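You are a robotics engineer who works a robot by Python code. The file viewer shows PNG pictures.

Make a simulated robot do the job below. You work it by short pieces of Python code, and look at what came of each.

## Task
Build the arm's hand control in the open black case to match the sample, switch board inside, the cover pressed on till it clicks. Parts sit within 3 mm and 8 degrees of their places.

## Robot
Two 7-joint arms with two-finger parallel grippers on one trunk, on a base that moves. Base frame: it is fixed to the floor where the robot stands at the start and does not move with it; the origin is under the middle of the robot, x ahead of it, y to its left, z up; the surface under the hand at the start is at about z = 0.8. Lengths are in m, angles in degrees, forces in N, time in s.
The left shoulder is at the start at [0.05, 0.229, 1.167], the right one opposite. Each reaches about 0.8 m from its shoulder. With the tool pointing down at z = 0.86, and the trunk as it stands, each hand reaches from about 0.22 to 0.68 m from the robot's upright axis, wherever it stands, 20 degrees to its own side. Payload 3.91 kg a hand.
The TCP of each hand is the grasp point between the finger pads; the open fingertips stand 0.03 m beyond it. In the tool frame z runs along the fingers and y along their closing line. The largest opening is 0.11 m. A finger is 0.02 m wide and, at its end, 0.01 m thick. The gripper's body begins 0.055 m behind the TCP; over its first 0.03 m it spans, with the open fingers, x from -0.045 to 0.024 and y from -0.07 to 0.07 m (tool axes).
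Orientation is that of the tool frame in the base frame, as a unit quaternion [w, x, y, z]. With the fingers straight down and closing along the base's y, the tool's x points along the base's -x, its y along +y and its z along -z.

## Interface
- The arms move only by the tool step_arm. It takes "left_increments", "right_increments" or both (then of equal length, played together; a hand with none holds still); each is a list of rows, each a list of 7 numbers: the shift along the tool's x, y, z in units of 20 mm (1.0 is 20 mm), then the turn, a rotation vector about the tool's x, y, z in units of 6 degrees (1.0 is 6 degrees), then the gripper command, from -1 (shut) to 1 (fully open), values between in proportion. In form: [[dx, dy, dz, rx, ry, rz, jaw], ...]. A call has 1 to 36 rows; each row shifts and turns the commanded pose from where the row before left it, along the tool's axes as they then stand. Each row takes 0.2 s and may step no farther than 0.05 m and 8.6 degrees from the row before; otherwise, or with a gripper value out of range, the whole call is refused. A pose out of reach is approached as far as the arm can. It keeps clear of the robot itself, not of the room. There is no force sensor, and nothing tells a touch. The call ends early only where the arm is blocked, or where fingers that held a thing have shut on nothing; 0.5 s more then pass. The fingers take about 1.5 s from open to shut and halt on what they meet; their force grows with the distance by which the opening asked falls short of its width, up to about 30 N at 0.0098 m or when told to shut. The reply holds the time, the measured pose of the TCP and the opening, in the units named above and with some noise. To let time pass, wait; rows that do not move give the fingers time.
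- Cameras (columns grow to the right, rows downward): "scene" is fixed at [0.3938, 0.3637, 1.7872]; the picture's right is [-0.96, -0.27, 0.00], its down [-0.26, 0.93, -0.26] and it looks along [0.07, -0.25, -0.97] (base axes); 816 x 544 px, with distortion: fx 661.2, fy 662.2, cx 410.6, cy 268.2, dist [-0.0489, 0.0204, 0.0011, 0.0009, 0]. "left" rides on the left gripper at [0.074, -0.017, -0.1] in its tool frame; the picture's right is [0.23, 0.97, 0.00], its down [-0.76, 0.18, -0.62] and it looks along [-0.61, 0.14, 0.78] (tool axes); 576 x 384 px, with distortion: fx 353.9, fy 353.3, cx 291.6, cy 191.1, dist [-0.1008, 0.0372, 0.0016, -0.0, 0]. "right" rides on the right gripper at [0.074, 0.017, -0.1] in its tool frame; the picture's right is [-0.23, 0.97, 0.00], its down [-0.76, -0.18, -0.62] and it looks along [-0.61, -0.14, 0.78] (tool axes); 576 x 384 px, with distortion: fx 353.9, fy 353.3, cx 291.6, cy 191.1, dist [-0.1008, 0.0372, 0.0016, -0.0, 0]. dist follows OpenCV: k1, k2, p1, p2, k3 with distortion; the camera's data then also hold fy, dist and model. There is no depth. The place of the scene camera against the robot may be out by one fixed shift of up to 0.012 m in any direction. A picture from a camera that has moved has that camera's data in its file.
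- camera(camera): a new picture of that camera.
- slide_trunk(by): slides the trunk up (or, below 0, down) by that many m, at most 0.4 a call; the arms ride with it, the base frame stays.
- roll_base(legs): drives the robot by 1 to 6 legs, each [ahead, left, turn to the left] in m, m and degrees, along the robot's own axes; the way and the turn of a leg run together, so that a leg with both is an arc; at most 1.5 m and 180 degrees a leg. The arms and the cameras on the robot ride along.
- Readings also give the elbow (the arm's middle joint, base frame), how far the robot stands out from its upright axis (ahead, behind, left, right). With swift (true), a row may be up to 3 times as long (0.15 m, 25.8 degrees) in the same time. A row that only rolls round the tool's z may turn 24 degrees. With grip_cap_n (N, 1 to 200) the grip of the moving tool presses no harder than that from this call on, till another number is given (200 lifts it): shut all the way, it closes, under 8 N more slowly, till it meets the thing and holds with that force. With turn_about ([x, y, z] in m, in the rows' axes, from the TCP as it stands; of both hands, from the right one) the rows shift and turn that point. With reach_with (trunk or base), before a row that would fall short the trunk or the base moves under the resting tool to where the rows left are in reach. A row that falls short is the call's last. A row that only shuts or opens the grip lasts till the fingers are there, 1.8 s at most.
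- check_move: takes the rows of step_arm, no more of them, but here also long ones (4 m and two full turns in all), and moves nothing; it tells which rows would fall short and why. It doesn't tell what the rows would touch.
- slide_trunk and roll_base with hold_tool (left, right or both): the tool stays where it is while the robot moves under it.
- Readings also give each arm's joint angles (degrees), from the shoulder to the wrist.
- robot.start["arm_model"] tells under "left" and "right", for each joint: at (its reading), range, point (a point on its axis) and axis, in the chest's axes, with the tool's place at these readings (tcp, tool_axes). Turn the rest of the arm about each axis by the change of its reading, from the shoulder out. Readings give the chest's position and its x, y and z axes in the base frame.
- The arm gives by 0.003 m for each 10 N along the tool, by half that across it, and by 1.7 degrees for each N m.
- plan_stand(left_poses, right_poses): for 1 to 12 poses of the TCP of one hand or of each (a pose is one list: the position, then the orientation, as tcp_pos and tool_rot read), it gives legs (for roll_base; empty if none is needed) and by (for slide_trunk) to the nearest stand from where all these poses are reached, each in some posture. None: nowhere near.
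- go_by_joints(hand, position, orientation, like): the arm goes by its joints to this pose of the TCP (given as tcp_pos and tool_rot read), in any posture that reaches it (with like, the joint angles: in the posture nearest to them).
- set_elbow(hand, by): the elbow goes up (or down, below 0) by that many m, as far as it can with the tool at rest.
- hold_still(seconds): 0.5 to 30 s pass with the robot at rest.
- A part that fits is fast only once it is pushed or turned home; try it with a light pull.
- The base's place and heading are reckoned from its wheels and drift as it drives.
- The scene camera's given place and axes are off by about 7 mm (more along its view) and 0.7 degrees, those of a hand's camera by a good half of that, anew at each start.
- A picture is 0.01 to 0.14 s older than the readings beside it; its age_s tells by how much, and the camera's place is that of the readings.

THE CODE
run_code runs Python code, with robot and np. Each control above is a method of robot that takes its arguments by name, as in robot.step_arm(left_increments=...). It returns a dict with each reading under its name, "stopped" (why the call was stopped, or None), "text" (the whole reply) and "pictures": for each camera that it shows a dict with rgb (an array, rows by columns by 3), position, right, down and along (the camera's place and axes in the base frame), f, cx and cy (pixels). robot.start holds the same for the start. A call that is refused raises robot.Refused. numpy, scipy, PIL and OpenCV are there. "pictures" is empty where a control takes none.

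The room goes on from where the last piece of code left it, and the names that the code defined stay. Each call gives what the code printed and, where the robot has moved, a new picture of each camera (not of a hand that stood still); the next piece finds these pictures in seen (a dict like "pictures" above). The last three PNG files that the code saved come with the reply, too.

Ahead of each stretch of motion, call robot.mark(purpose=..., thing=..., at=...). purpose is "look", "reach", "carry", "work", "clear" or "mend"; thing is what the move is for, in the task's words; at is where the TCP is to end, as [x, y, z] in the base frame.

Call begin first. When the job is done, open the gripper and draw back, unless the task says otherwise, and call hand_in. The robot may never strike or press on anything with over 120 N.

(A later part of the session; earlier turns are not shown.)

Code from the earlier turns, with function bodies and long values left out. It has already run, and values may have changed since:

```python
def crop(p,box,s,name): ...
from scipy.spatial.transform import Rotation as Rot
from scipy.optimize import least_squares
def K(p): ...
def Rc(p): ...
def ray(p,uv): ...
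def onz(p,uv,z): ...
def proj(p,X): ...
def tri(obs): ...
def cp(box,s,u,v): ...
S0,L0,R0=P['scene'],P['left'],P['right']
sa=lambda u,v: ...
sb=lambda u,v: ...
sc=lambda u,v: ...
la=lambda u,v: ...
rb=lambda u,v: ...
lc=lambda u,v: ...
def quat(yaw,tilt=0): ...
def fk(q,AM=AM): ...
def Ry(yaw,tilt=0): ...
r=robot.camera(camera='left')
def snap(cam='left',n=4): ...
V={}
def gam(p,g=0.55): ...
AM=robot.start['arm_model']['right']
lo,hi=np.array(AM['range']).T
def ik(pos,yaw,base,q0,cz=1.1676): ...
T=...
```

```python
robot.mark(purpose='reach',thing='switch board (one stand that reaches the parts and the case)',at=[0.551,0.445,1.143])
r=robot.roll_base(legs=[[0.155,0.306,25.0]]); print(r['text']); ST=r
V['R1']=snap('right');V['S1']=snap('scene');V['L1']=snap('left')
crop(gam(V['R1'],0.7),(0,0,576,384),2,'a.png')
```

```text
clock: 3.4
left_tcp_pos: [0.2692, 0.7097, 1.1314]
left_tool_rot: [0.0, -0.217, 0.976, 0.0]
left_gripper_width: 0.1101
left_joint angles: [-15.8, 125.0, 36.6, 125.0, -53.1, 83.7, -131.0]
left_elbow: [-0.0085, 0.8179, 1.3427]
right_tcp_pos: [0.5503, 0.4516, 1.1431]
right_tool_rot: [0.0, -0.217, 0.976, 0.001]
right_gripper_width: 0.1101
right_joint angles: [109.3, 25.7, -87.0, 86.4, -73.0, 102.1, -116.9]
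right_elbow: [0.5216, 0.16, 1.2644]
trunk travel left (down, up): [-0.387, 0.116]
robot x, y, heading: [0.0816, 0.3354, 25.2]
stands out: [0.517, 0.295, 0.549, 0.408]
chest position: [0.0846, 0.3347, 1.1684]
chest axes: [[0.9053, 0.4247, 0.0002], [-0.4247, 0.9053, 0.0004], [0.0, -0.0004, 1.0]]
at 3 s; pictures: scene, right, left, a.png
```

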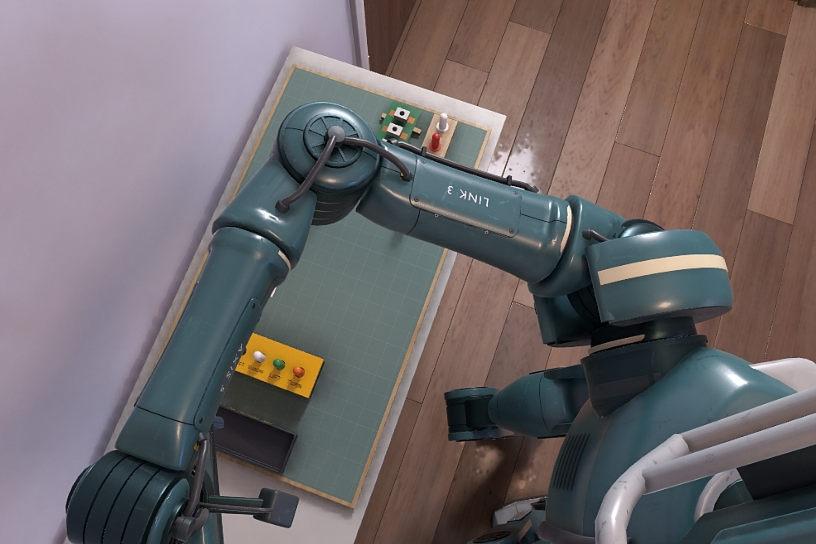

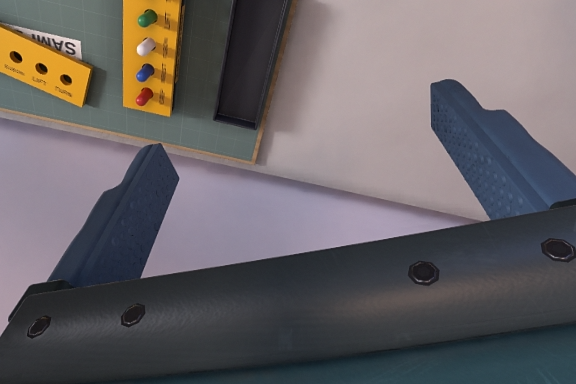

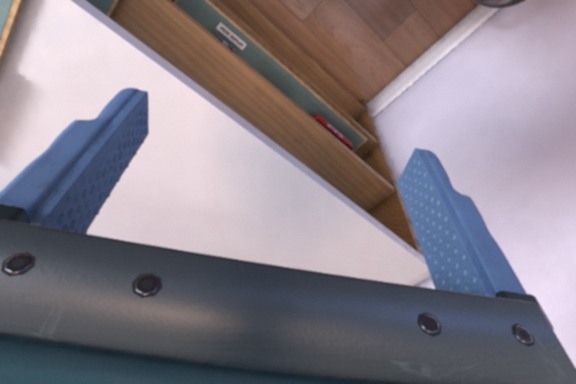

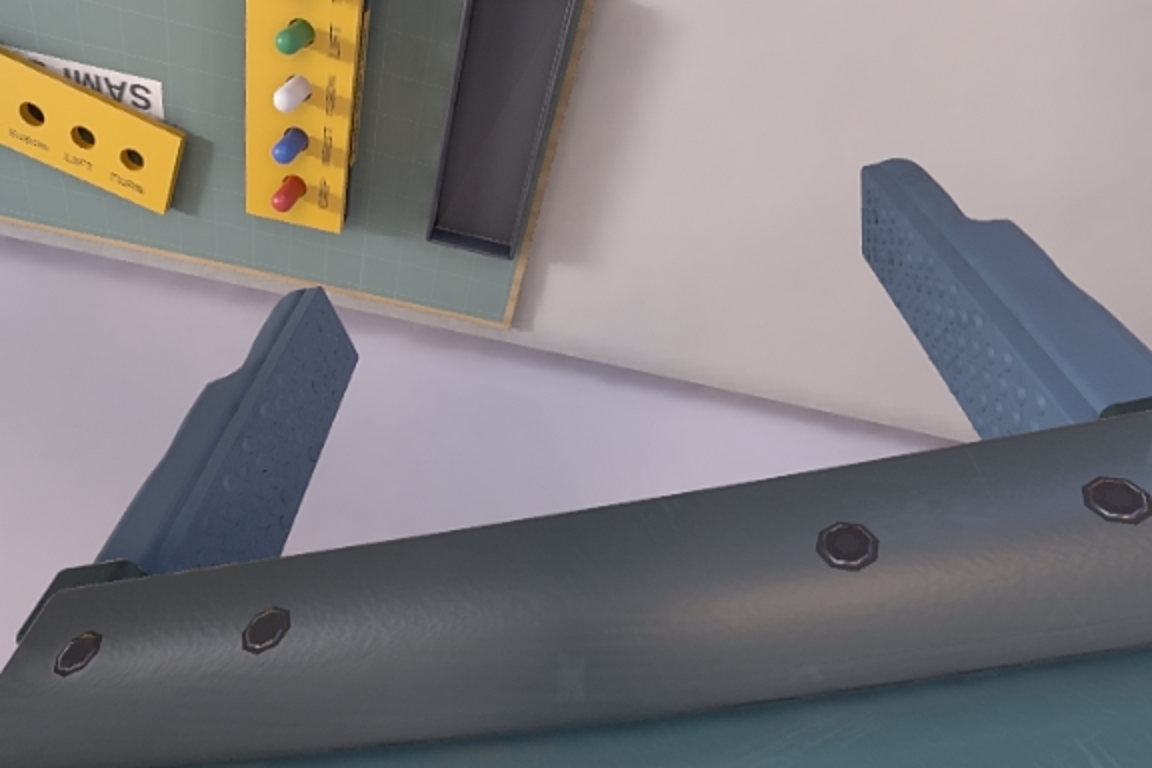

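```python
crop(gam(V['R1'],0.6),(110,0,310,140),6,'a.png')
crop(gam(V['R1'],0.6),(90,130,200,230),9,'b.png')
crop(gam(V['R1'],0.6),(420,70,530,170),9,'c.png')
def Rq(q): return Rot.from_quat([q[1],q[2],q[3],q[0]]).as_matrix()
for k,s in (('R0',robot.start),('R1',ST)):
    p=V[k];R=Rq(s['right_tool_rot']);print(R.T@(p['position']-s['right_tcp_pos']));print(R.T@Rc(p), p['sd'])
```

```text
[ 0.0735  0.0159 -0.099 ]
[[-0.2275 -0.7618 -0.6066]
 [ 0.9738 -0.1787 -0.1407]
 [-0.0012 -0.6227  0.7825]] [0. 0. 0.]
[ 0.0736  0.0155 -0.101 ]
[[-0.2271 -0.7617 -0.6068]
 [ 0.9739 -0.1761 -0.1434]
 [ 0.0024 -0.6235  0.7818]] [0. 0. 0.]
at 3 s; pictures: a.png, b.png, c.png
```

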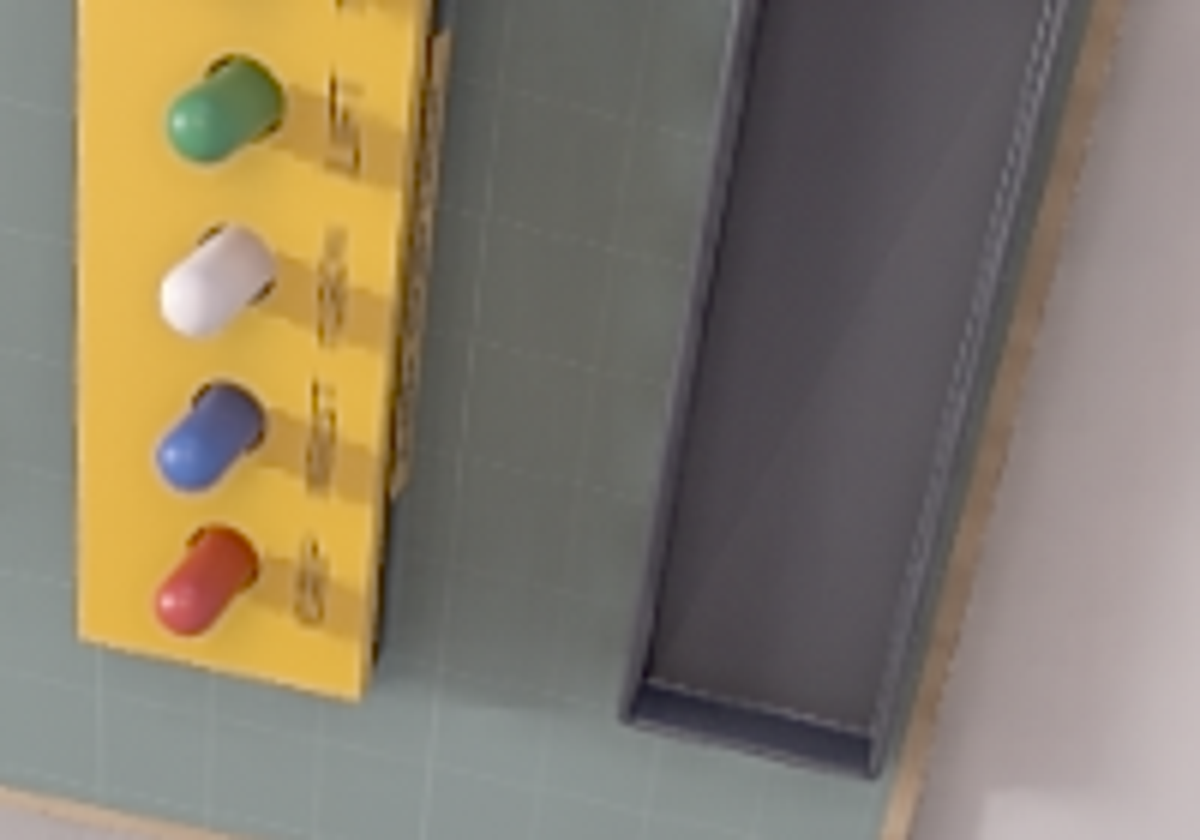

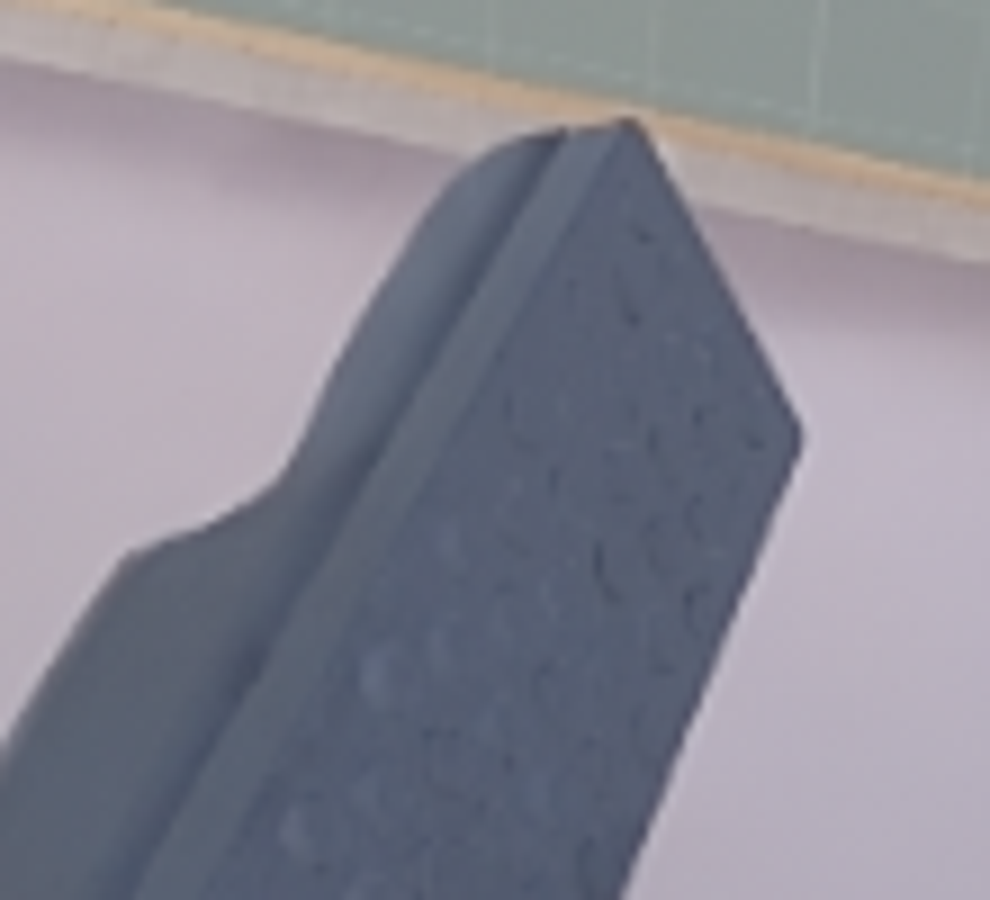

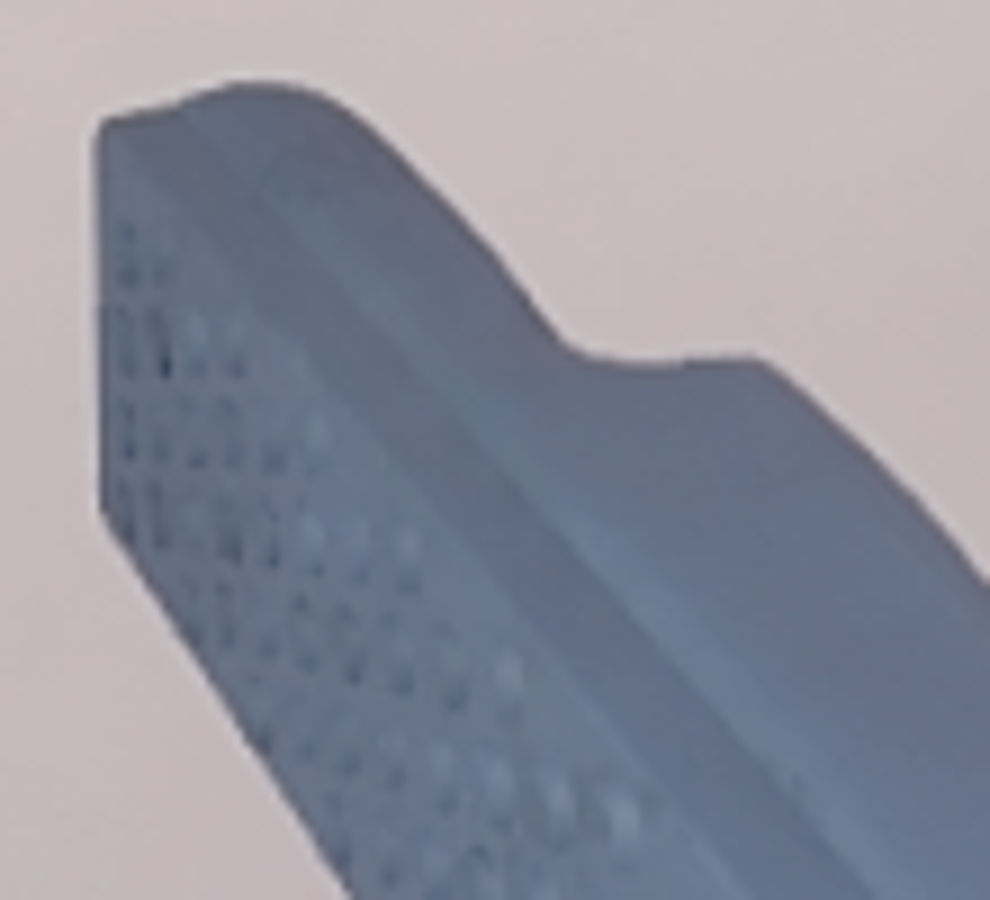

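```python
NOM=dict(position=np.array([0.074,0.017,-0.1]),right=np.array([-0.2273,0.9738,0]),down=np.array([-0.7618,-0.1778,-0.6229]),along=np.array([-0.6066,-0.1416,0.7823]),f=353.9,fy=353.3,cx=291.6,cy=191.1,dist=V['R0']['dist'])
fb=lambda u,v:cp((90,130),9,u,v); fc=lambda u,v:cp((420,70),9,u,v)
FUV=np.array([fb(634,115),fb(808,432),fc(96,122),fc(102,514)])
FX=np.array([[.01,-.055,.03],[-.01,-.055,.03],[.01,.055,.03],[-.01,.055,.03]])
print(FUV,proj(NOM,FX))
for uv in FUV: print(onz(NOM,uv,0.03))
def hand(h):
    p=dict(NOM);R=Rot.from_rotvec(h[3:6]).as_matrix()@Rc(NOM);p['position']=NOM['position']+h[:3];p['right'],p['down'],p['along']=R.T;return p
def f(h):
    X=FX.copy();X[:,0]*=1+h[6]
    return np.r_[(proj(hand(h),X)-FUV).ravel()/0.3,h[:3]/0.003,h[3:6]/0.006,h[6]/0.1]
r=least_squares(f,np.zeros(7),x_scale=0.01);H=r.x[:6];print(r.x,r.fun)
def onplane(p,uv,ax,val):
    o,d=ray(p,uv); return o+d*(val-o[ax])/d[ax]
print('finger profile')
for uv in [(180,100),(260,82),(340,102),(470,225),(570,350),(650,366),(760,357),(900,480),(985,588)]: print(onplane(hand(H),fc(*uv),0,0.009))
print('edges',onplane(hand(H),fc(352,898),1,0.055),onplane(hand(H),fc(750,898),1,0.055),onplane(hand(H),fb(620,898),1,-0.055),onplane(hand(H),fb(200,898),1,-0.055))
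```

```text
[[160.     142.3333]
 [179.3333 177.5556]
 [430.2222  83.1111]
 [430.8889 126.6667]] [[163.0688 146.3435]
 [181.7951 182.1685]
 [423.6327  91.5714]
 [424.1621 135.1894]]
[ 0.0122 -0.0554  0.03  ]
[-0.0073 -0.055   0.03  ]
[0.013  0.0576 0.03  ]
[-0.0065  0.0578  0.03  ]
[-0.0045 -0.0012  0.0035 -0.0004 -0.0026  0.007  -0.0505] [ 0.7822 -0.2867 -0.7265  0.2884  0.4421 -0.109  -0.5813  0.1561 -1.4934 -0.4061  1.1789 -0.062  -0.4338  1.1687 -0.5053]
finger profile
[0.009  0.059  0.0315]
[0.009  0.0624 0.0317]
[0.009  0.0645 0.0283]
[0.009  0.0648 0.0158]
[0.009  0.0641 0.0053]
[0.009  0.066  0.0032]
[0.009  0.0694 0.0024]
[ 0.009   0.0697 -0.0067]
[ 0.009   0.0689 -0.0135]
edges [-0.0091  0.055  -0.0006] [ 0.0104  0.055  -0.0275] [-0.0098 -0.055  -0.0025] [ 0.0096 -0.055  -0.0215]
at 3 s; pictures: none, as the robot has not moved
```

```python
CMD=np.array([0.5503,0.4516,1.1434,25.1]); JAW=[0.11]; LOG=[]
def yaw_of(R): return np.degrees(np.arctan2(-R[1,0],-R[0,0]))
def plan(wps,w=None,v=0.04,rad=0.03,wspan=(0,1),vend=None):
    pts=[CMD.copy()]+[np.array(a,float) for a in wps]
    D=[pts[0]]
    for i in range(1,len(pts)-1):
        a,b,c=pts[i-1],pts[i],pts[i+1]
        la_,lb=np.linalg.norm((b-a)[:3]),np.linalg.norm((c-b)[:3])
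        p0=b+(a-b)*min(0.5,rad/la_);p2=b+(c-b)*min(0.5,rad/lb)
        D+=list(np.linspace(D[-1],p0,40)[1:])
        D+=[(1-t)**2*p0+2*t*(1-t)*b+t*t*p2 for t in np.linspace(0,1,20)[1:]]
    D+=list(np.linspace(D[-1],pts[-1],40)[1:]);D=np.array(D);d=np.diff(D,axis=0)
    s=np.r_[0,np.cumsum(np.maximum(np.linalg.norm(d[:,:3],axis=1)/v,abs(d[:,3])/8.0))]
    for n in range(2,200):
        k=np.arange(n);sp=np.minimum(1,np.minimum((k+1)/3,(n-k)/3.5))
        if sp.sum()>=s[-1]:break
    ss=np.cumsum(sp)/sp.sum()*s[-1]
    Q=np.array([np.interp(ss,s,D[:,j]) for j in range(4)]).T
    w=JAW[0] if w is None else w
    ws=JAW[0]+(w-JAW[0])*np.clip(((np.arange(n)+1)/n-wspan[0])/(wspan[1]-wspan[0]),0,1)
    rows=[];c=CMD.copy()
    for q,wi in zip(Q,ws):
        t=Ry(c[3]).T@(q[:3]-c[:3])/0.02
        rows.append([float(x) for x in (*t,0,0,-(q[3]-c[3])/6,np.clip(wi/0.055-1,-1,1))]);c=q
    return rows,c,w
def report(r):
    global ST
    ST=r;R=Rq(r['right_tool_rot']);e=Rot.from_matrix(R@Ry(CMD[3]).T).as_rotvec()
    LOG.append((CMD.copy(),{k:v for k,v in r.items() if k!='pictures'}))
    print('t',r['clock'],'cmd',CMD,'err mm',((np.array(r['right_tcp_pos'])-CMD[:3])*1000).round(1),'deg',np.degrees(e).round(2),'w',r['right_gripper_width'],'stop',r['stopped'])
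    print('   q',r['right_joint angles'],'elbow',r['right_elbow'],'chest',r['chest position'])
def go(wps,cap=None,check=True,**kw):
    global CMD
    rows,c,w=plan(wps,**kw)
    assert len(rows)<=36,len(rows)
    a={} if cap is None else dict(grip_cap_n=cap)
    r=robot.step_arm(right_increments=rows,**a);CMD=c.copy();JAW[0]=w;report(r)
    if r['stopped']: print(r['text']); raise RuntimeError('stopped')
    return r
def chk(wps,**kw):
    rows,c,w=plan(wps,**kw);print(len(rows),robot.check_move(right_increments=rows)['text'])
def view(name,n=4):
    p=snap('right',n);p['cmd']=CMD.copy();p['st']={k:v for k,v in ST.items() if k!='pictures'};V[name]=p
    print(name,'cam-based tcp err mm',((p['position']-Rc(p)@Rc(NOM).T@NOM['position']-CMD[:3])*1000).round(1),np.degrees(Rot.from_matrix(Rc(p)@Rc(NOM).T@Ry(CMD[3]).T).as_rotvec()).round(2));return p
V['R1']['cmd']=CMD.copy();V['R1']['st']={k:v for k,v in ST.items() if k!='pictures'}
chk([[0.54,-0.074,0.93,-95]])
```

```text
18 every row is in reach
at 3 s; pictures: scene
```

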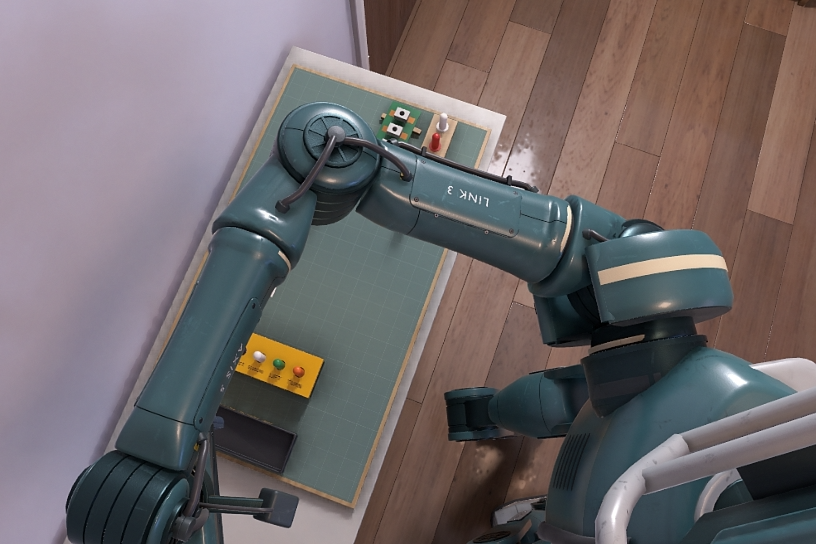

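```python
A=CMD.copy();B=np.array([0.535,-0.074,0.93,-95])
def camat(c,h=None):
    hp=hand(H if h is None else h);R=Ry(c[3]);p=dict(hp);p['position']=c[:3]+R@hp['position'];p['right'],p['down'],p['along']=(R@Rc(hp)).T;return p
case=[[0.72,0.38,.825],[0.545,0.39,.825],[0.55,0.45,.825],[0.725,0.44,.825]]
cov=[[.68,.03,.81],[.62,.05,.81],[.68,.22,.81],[.735,.2,.81]]
brd=[[.54,-.16,.82],[.55,0.01,.82],[.465,-.14,.84],[.475,0.005,.84]]
for t in (0.15,0.2,0.25,0.3,0.35,0.6,0.7,0.75,0.8,0.9,1):
    c=A+(B-A)*t;p=camat(c);print(t,c,'case',proj(p,case).round().tolist() if t<.5 else '','cover',proj(p,cov).round().tolist(),'board',proj(p,brd).round().tolist() if t>.5 else '')
```

```text
0.15 [0.548  0.3728 1.1114 7.085 ] case [[313.0, 151.0], [309.0, 2.0], [370.0, 1.0], [360.0, 150.0]] cover [[53.0, 147.0], [43.0, 105.0], [185.0, 131.0], [183.0, 168.0]] board 
0.2 [0.5472 0.3465 1.1007 1.08  ] case [[349.0, 150.0], [336.0, -3.0], [399.0, -11.0], [397.0, 145.0]] cover [[88.0, 168.0], [76.0, 128.0], [217.0, 141.0], [217.0, 178.0]] board 
0.25 [ 0.5465  0.3202  1.09   -4.925 ] case [[386.0, 144.0], [364.0, -14.0], [430.0, -30.0], [436.0, 134.0]] cover [[122.0, 185.0], [108.0, 145.0], [250.0, 146.0], [252.0, 183.0]] board 
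0.3 [  0.5457   0.2939   1.0794 -10.93  ] case [[425.0, 132.0], [393.0, -33.0], [463.0, -58.0], [478.0, 117.0]] cover [[156.0, 197.0], [140.0, 158.0], [282.0, 147.0], [287.0, 185.0]] board 
0.35 [  0.5449   0.2676   1.0687 -16.935 ] case [[465.0, 113.0], [422.0, -61.0], [498.0, -99.0], [522.0, 92.0]] cover [[190.0, 205.0], [171.0, 167.0], [316.0, 142.0], [322.0, 182.0]] board 
0.6 [  0.5411   0.1362   1.0154 -46.96  ] case  cover [[356.0, 184.0], [319.0, 147.0], [489.0, 26.0], [514.0, 79.0]] board [[174.0, 251.0], [236.0, 153.0], [110.0, 231.0], [154.0, 134.0]]
0.7 [  0.5396   0.0837   0.994  -58.97  ] case  cover [[420.0, 141.0], [370.0, 103.0], [568.0, -104.0], [608.0, -36.0]] board [[228.0, 251.0], [278.0, 126.0], [158.0, 238.0], [184.0, 118.0]]
0.75 [  0.5388   0.0574   0.9834 -64.975 ] case  cover [[451.0, 108.0], [393.0, 70.0], [634.0, -237.0], [683.0, -146.0]] board [[253.0, 247.0], [294.0, 104.0], [179.0, 237.0], [193.0, 104.0]]
0.8 [  0.5381   0.0311   0.9727 -70.98  ] case  cover [[480.0, 66.0], [411.0, 28.0], [817.0, -601.0], [875.0, -417.0]] board [[276.0, 239.0], [306.0, 77.0], [196.0, 234.0], [196.0, 85.0]]
0.9 [  0.5365  -0.0214   0.9513 -82.99  ] case  cover [[532.0, -63.0], [431.0, -95.0], [8481.0, -20487.0], [8682.0, -13496.0]] board [[314.0, 215.0], [309.0, 1.0], [221.0, 221.0], [180.0, 34.0]]
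1 [  0.535  -0.074   0.93  -95.   ] case  cover [[609.0, -387.0], [410.0, -349.0], [55870168.0, -415641352.0], [95528313.0, -306851588.0]] board [[337.0, 176.0], [266.0, -110.0], [227.0, 199.0], [117.0, -33.0]]
at 3 s; pictures: none, as the robot has not moved
```

```python
robot.mark(purpose='reach',thing='switch board',at=[0.54,-0.074,0.85])
go([[0.53,0.36,1.085,3]],w=0.10); view('R2')
go([[0.535,0.07,0.975,-62]],w=0.08); view('R3')
crop(gam(V['R2'],0.7),(0,0,576,260),2.5,'a.png');crop(gam(V['R3'],0.7),(0,0,576,300),2.5,'b.png')
```

```text
t 5.0 cmd [0.53  0.36  1.085 3.   ] err mm [-0.5 -0.5 -0.7] deg [ 0.34  0.24 -0.14] w 0.1002 stop None
   q [106.1, 44.7, -89.7, 109.9, -75.0, 96.7, -91.6] elbow [0.5175, 0.0611, 1.2308] chest [0.084, 0.3359, 1.1666]
R2 cam-based tcp err mm [-0.5 -0.2 -0.2] [ 0.26  0.19 -0.04]
t 7.6 cmd [  0.535   0.07    0.975 -62.   ] err mm [ 1.6 -1.1 -0.3] deg [ 0.51 -0.04 -0.1 ] w 0.0794 stop None
   q [99.9, 100.8, -99.1, 124.6, -90.9, 91.3, -68.8] elbow [0.3249, -0.145, 1.1599] chest [0.0846, 0.3353, 1.1657]
R3 cam-based tcp err mm [ 0.4 -1.2 -0.6] [ 0.39 -0.06 -0.16]
at 8 s; pictures: scene, right, a.png, b.png
```

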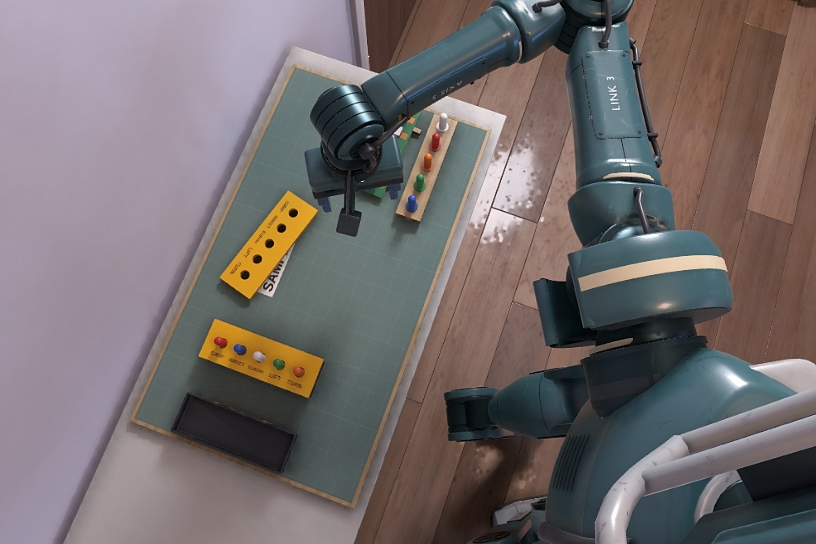

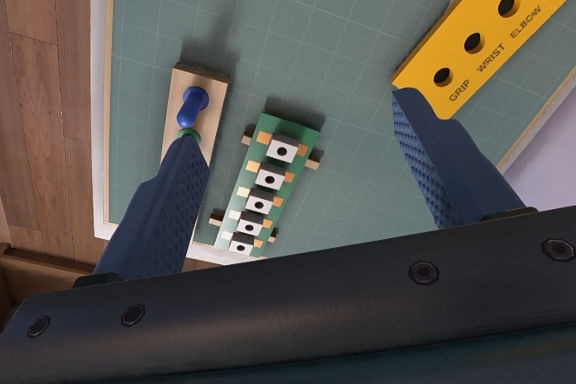

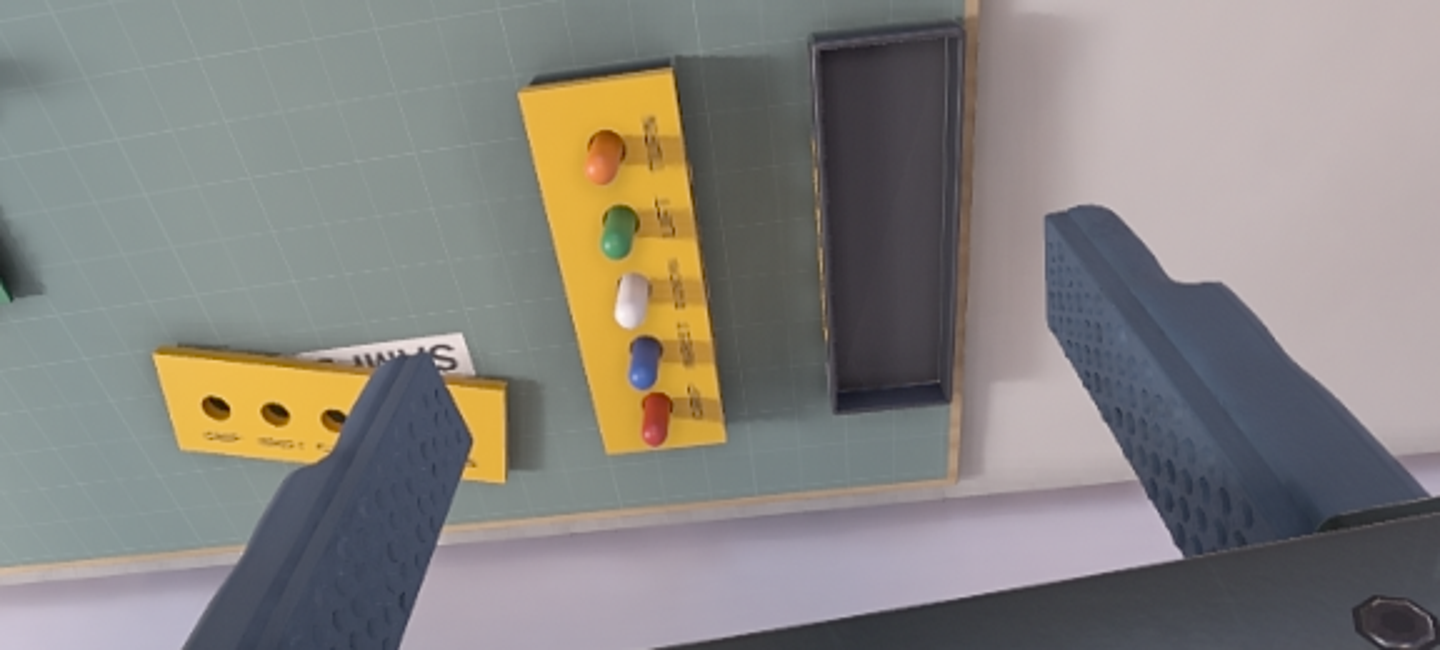

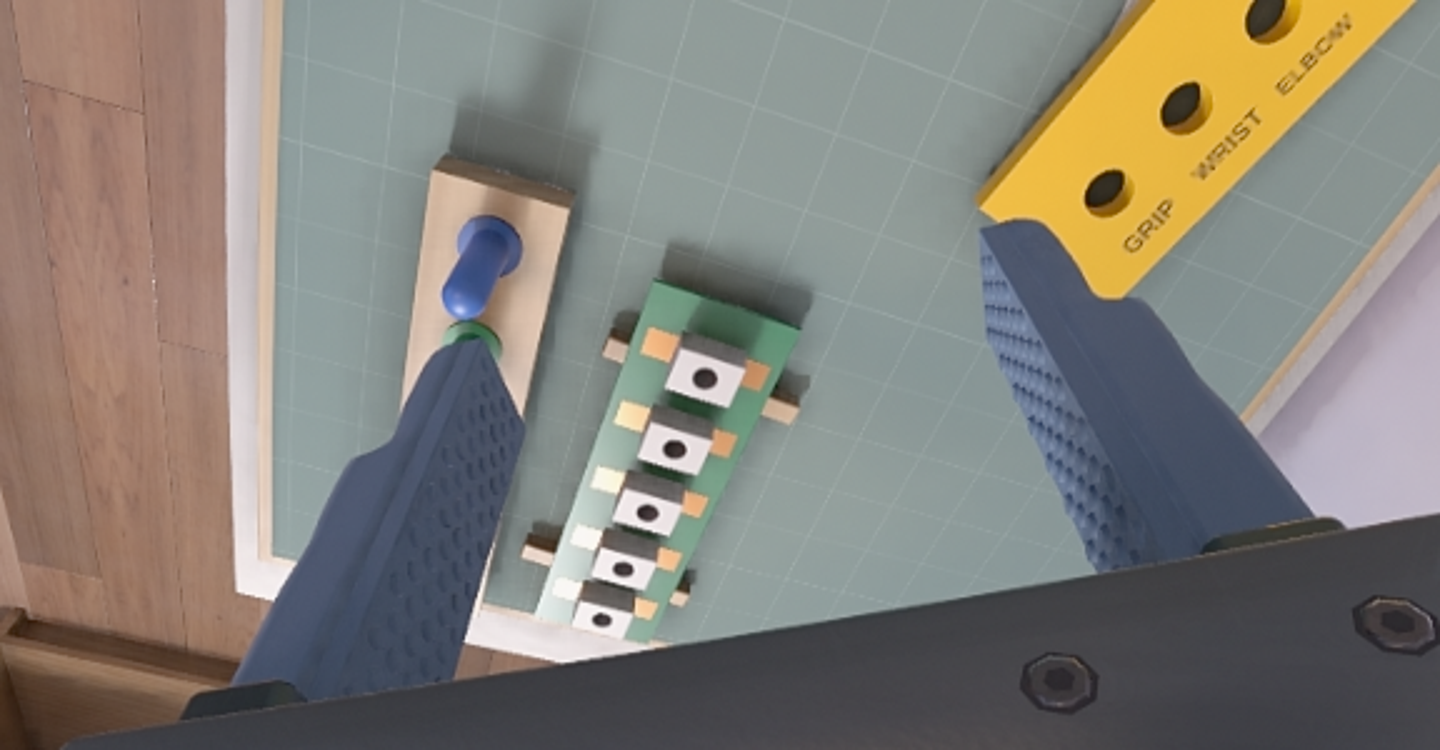

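```python
def cal(p,h=None):
    hp=hand(H if h is None else h);R=Rc(p)@Rc(NOM).T;t=p['position']-R@NOM['position']
    q=dict(p);q['position']=t+R@hp['position'];q['right'],q['down'],q['along']=(R@Rc(hp)).T;return q
c3=lambda u,v:cp((0,0),2.5,u,v)
for a,b in zip([(249,420),(402,400),(556,382),(712,363),(868,345)],[(602,620),(623,569),(647,513),(674,449),(705,378)]):
    print(tri([(cal(V['R0']),rb(*a)),(cal(V['R3']),c3(*b))]),onz(cal(V['R3']),c3(*b),0.825))
for a,b in zip([(215,408),(275,414)],[(1109,192),(1186,108)]):
    print(tri([(cal(V['R2']),c3(*a)),(cal(V['R3']),c3(*b))]))
crop(gam(V['R3'],0.8),(160,50,340,270),5,'a.png')
```

```text
(array([ 0.5357, -0.1358,  0.8261]), array([0.0025, 0.0025])) [ 0.5334 -0.1354  0.825 ]
(array([ 0.5391, -0.1056,  0.8255]), array([0.0025, 0.0025])) [ 0.5368 -0.1047  0.825 ]
(array([ 0.5427, -0.0755,  0.8252]), array([0.0025, 0.0025])) [ 0.5404 -0.0744  0.825 ]
(array([ 0.5463, -0.0451,  0.8244]), array([0.0025, 0.0025])) [ 0.5439 -0.0434  0.825 ]
(array([ 0.55  , -0.0147,  0.8235]), array([0.0023, 0.0023])) [ 0.5476 -0.0128  0.825 ]
(array([0.6459, 0.0782, 0.8251]), array([0.0001, 0.0001]))
(array([0.6563, 0.1056, 0.8233]), array([0.0001, 0.0001]))
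at 8 s; pictures: a.png
```

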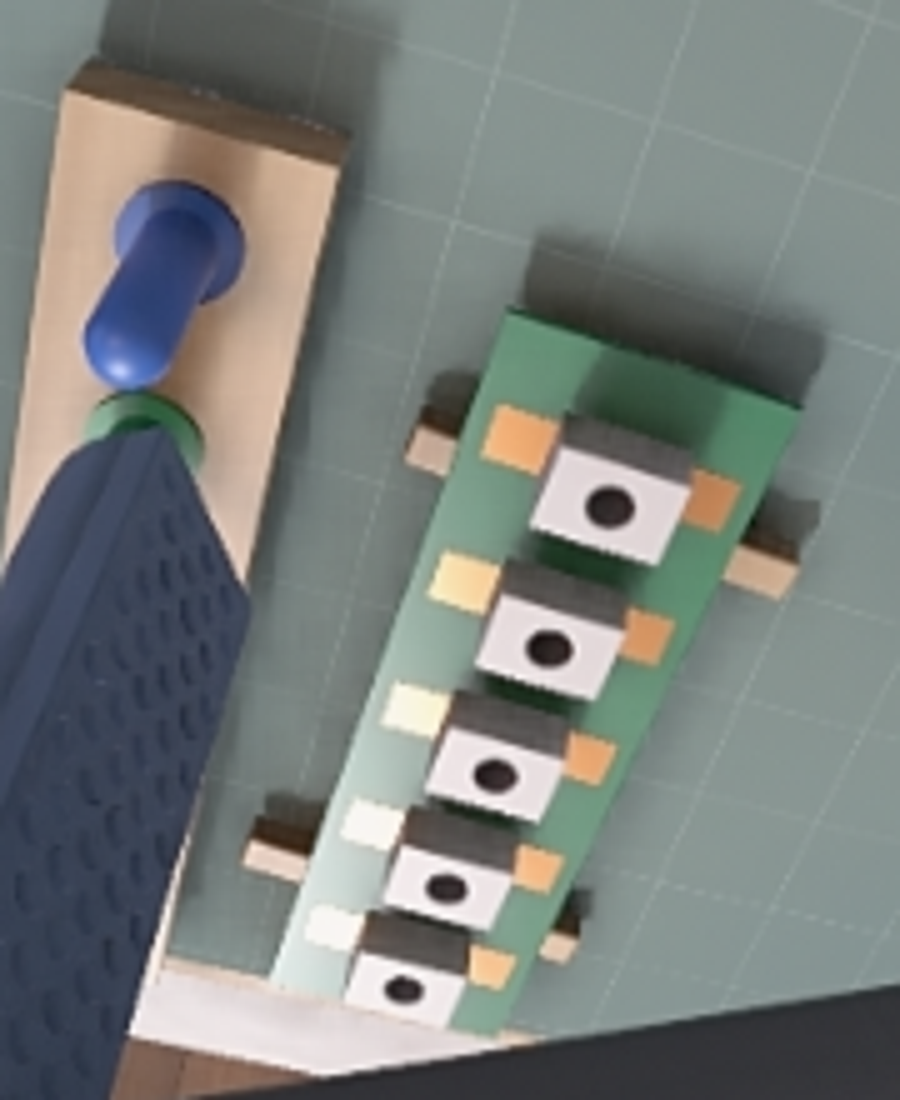

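```python
go([[0.5404,-0.0744,0.915,-96.6]],w=0.04); view('R4')
crop(gam(V['R4'],0.8),(60,0,460,280),3.5,'a.png')
```

```text
t 9.5 cmd [  0.5404  -0.0744   0.915  -96.6   ] err mm [-0.4  1.5 -0.9] deg [0.09 0.24 0.28] w 0.0402 stop None
   q [98.1, 113.8, -107.1, 108.0, -96.0, 82.0, -63.4] elbow [0.2571, -0.1574, 1.1484] chest [0.0849, 0.3359, 1.1688]
R4 cam-based tcp err mm [-1.4 -0.9 -1.9] [0.13 0.18 0.22]
at 9 s; pictures: scene, right, a.png
```

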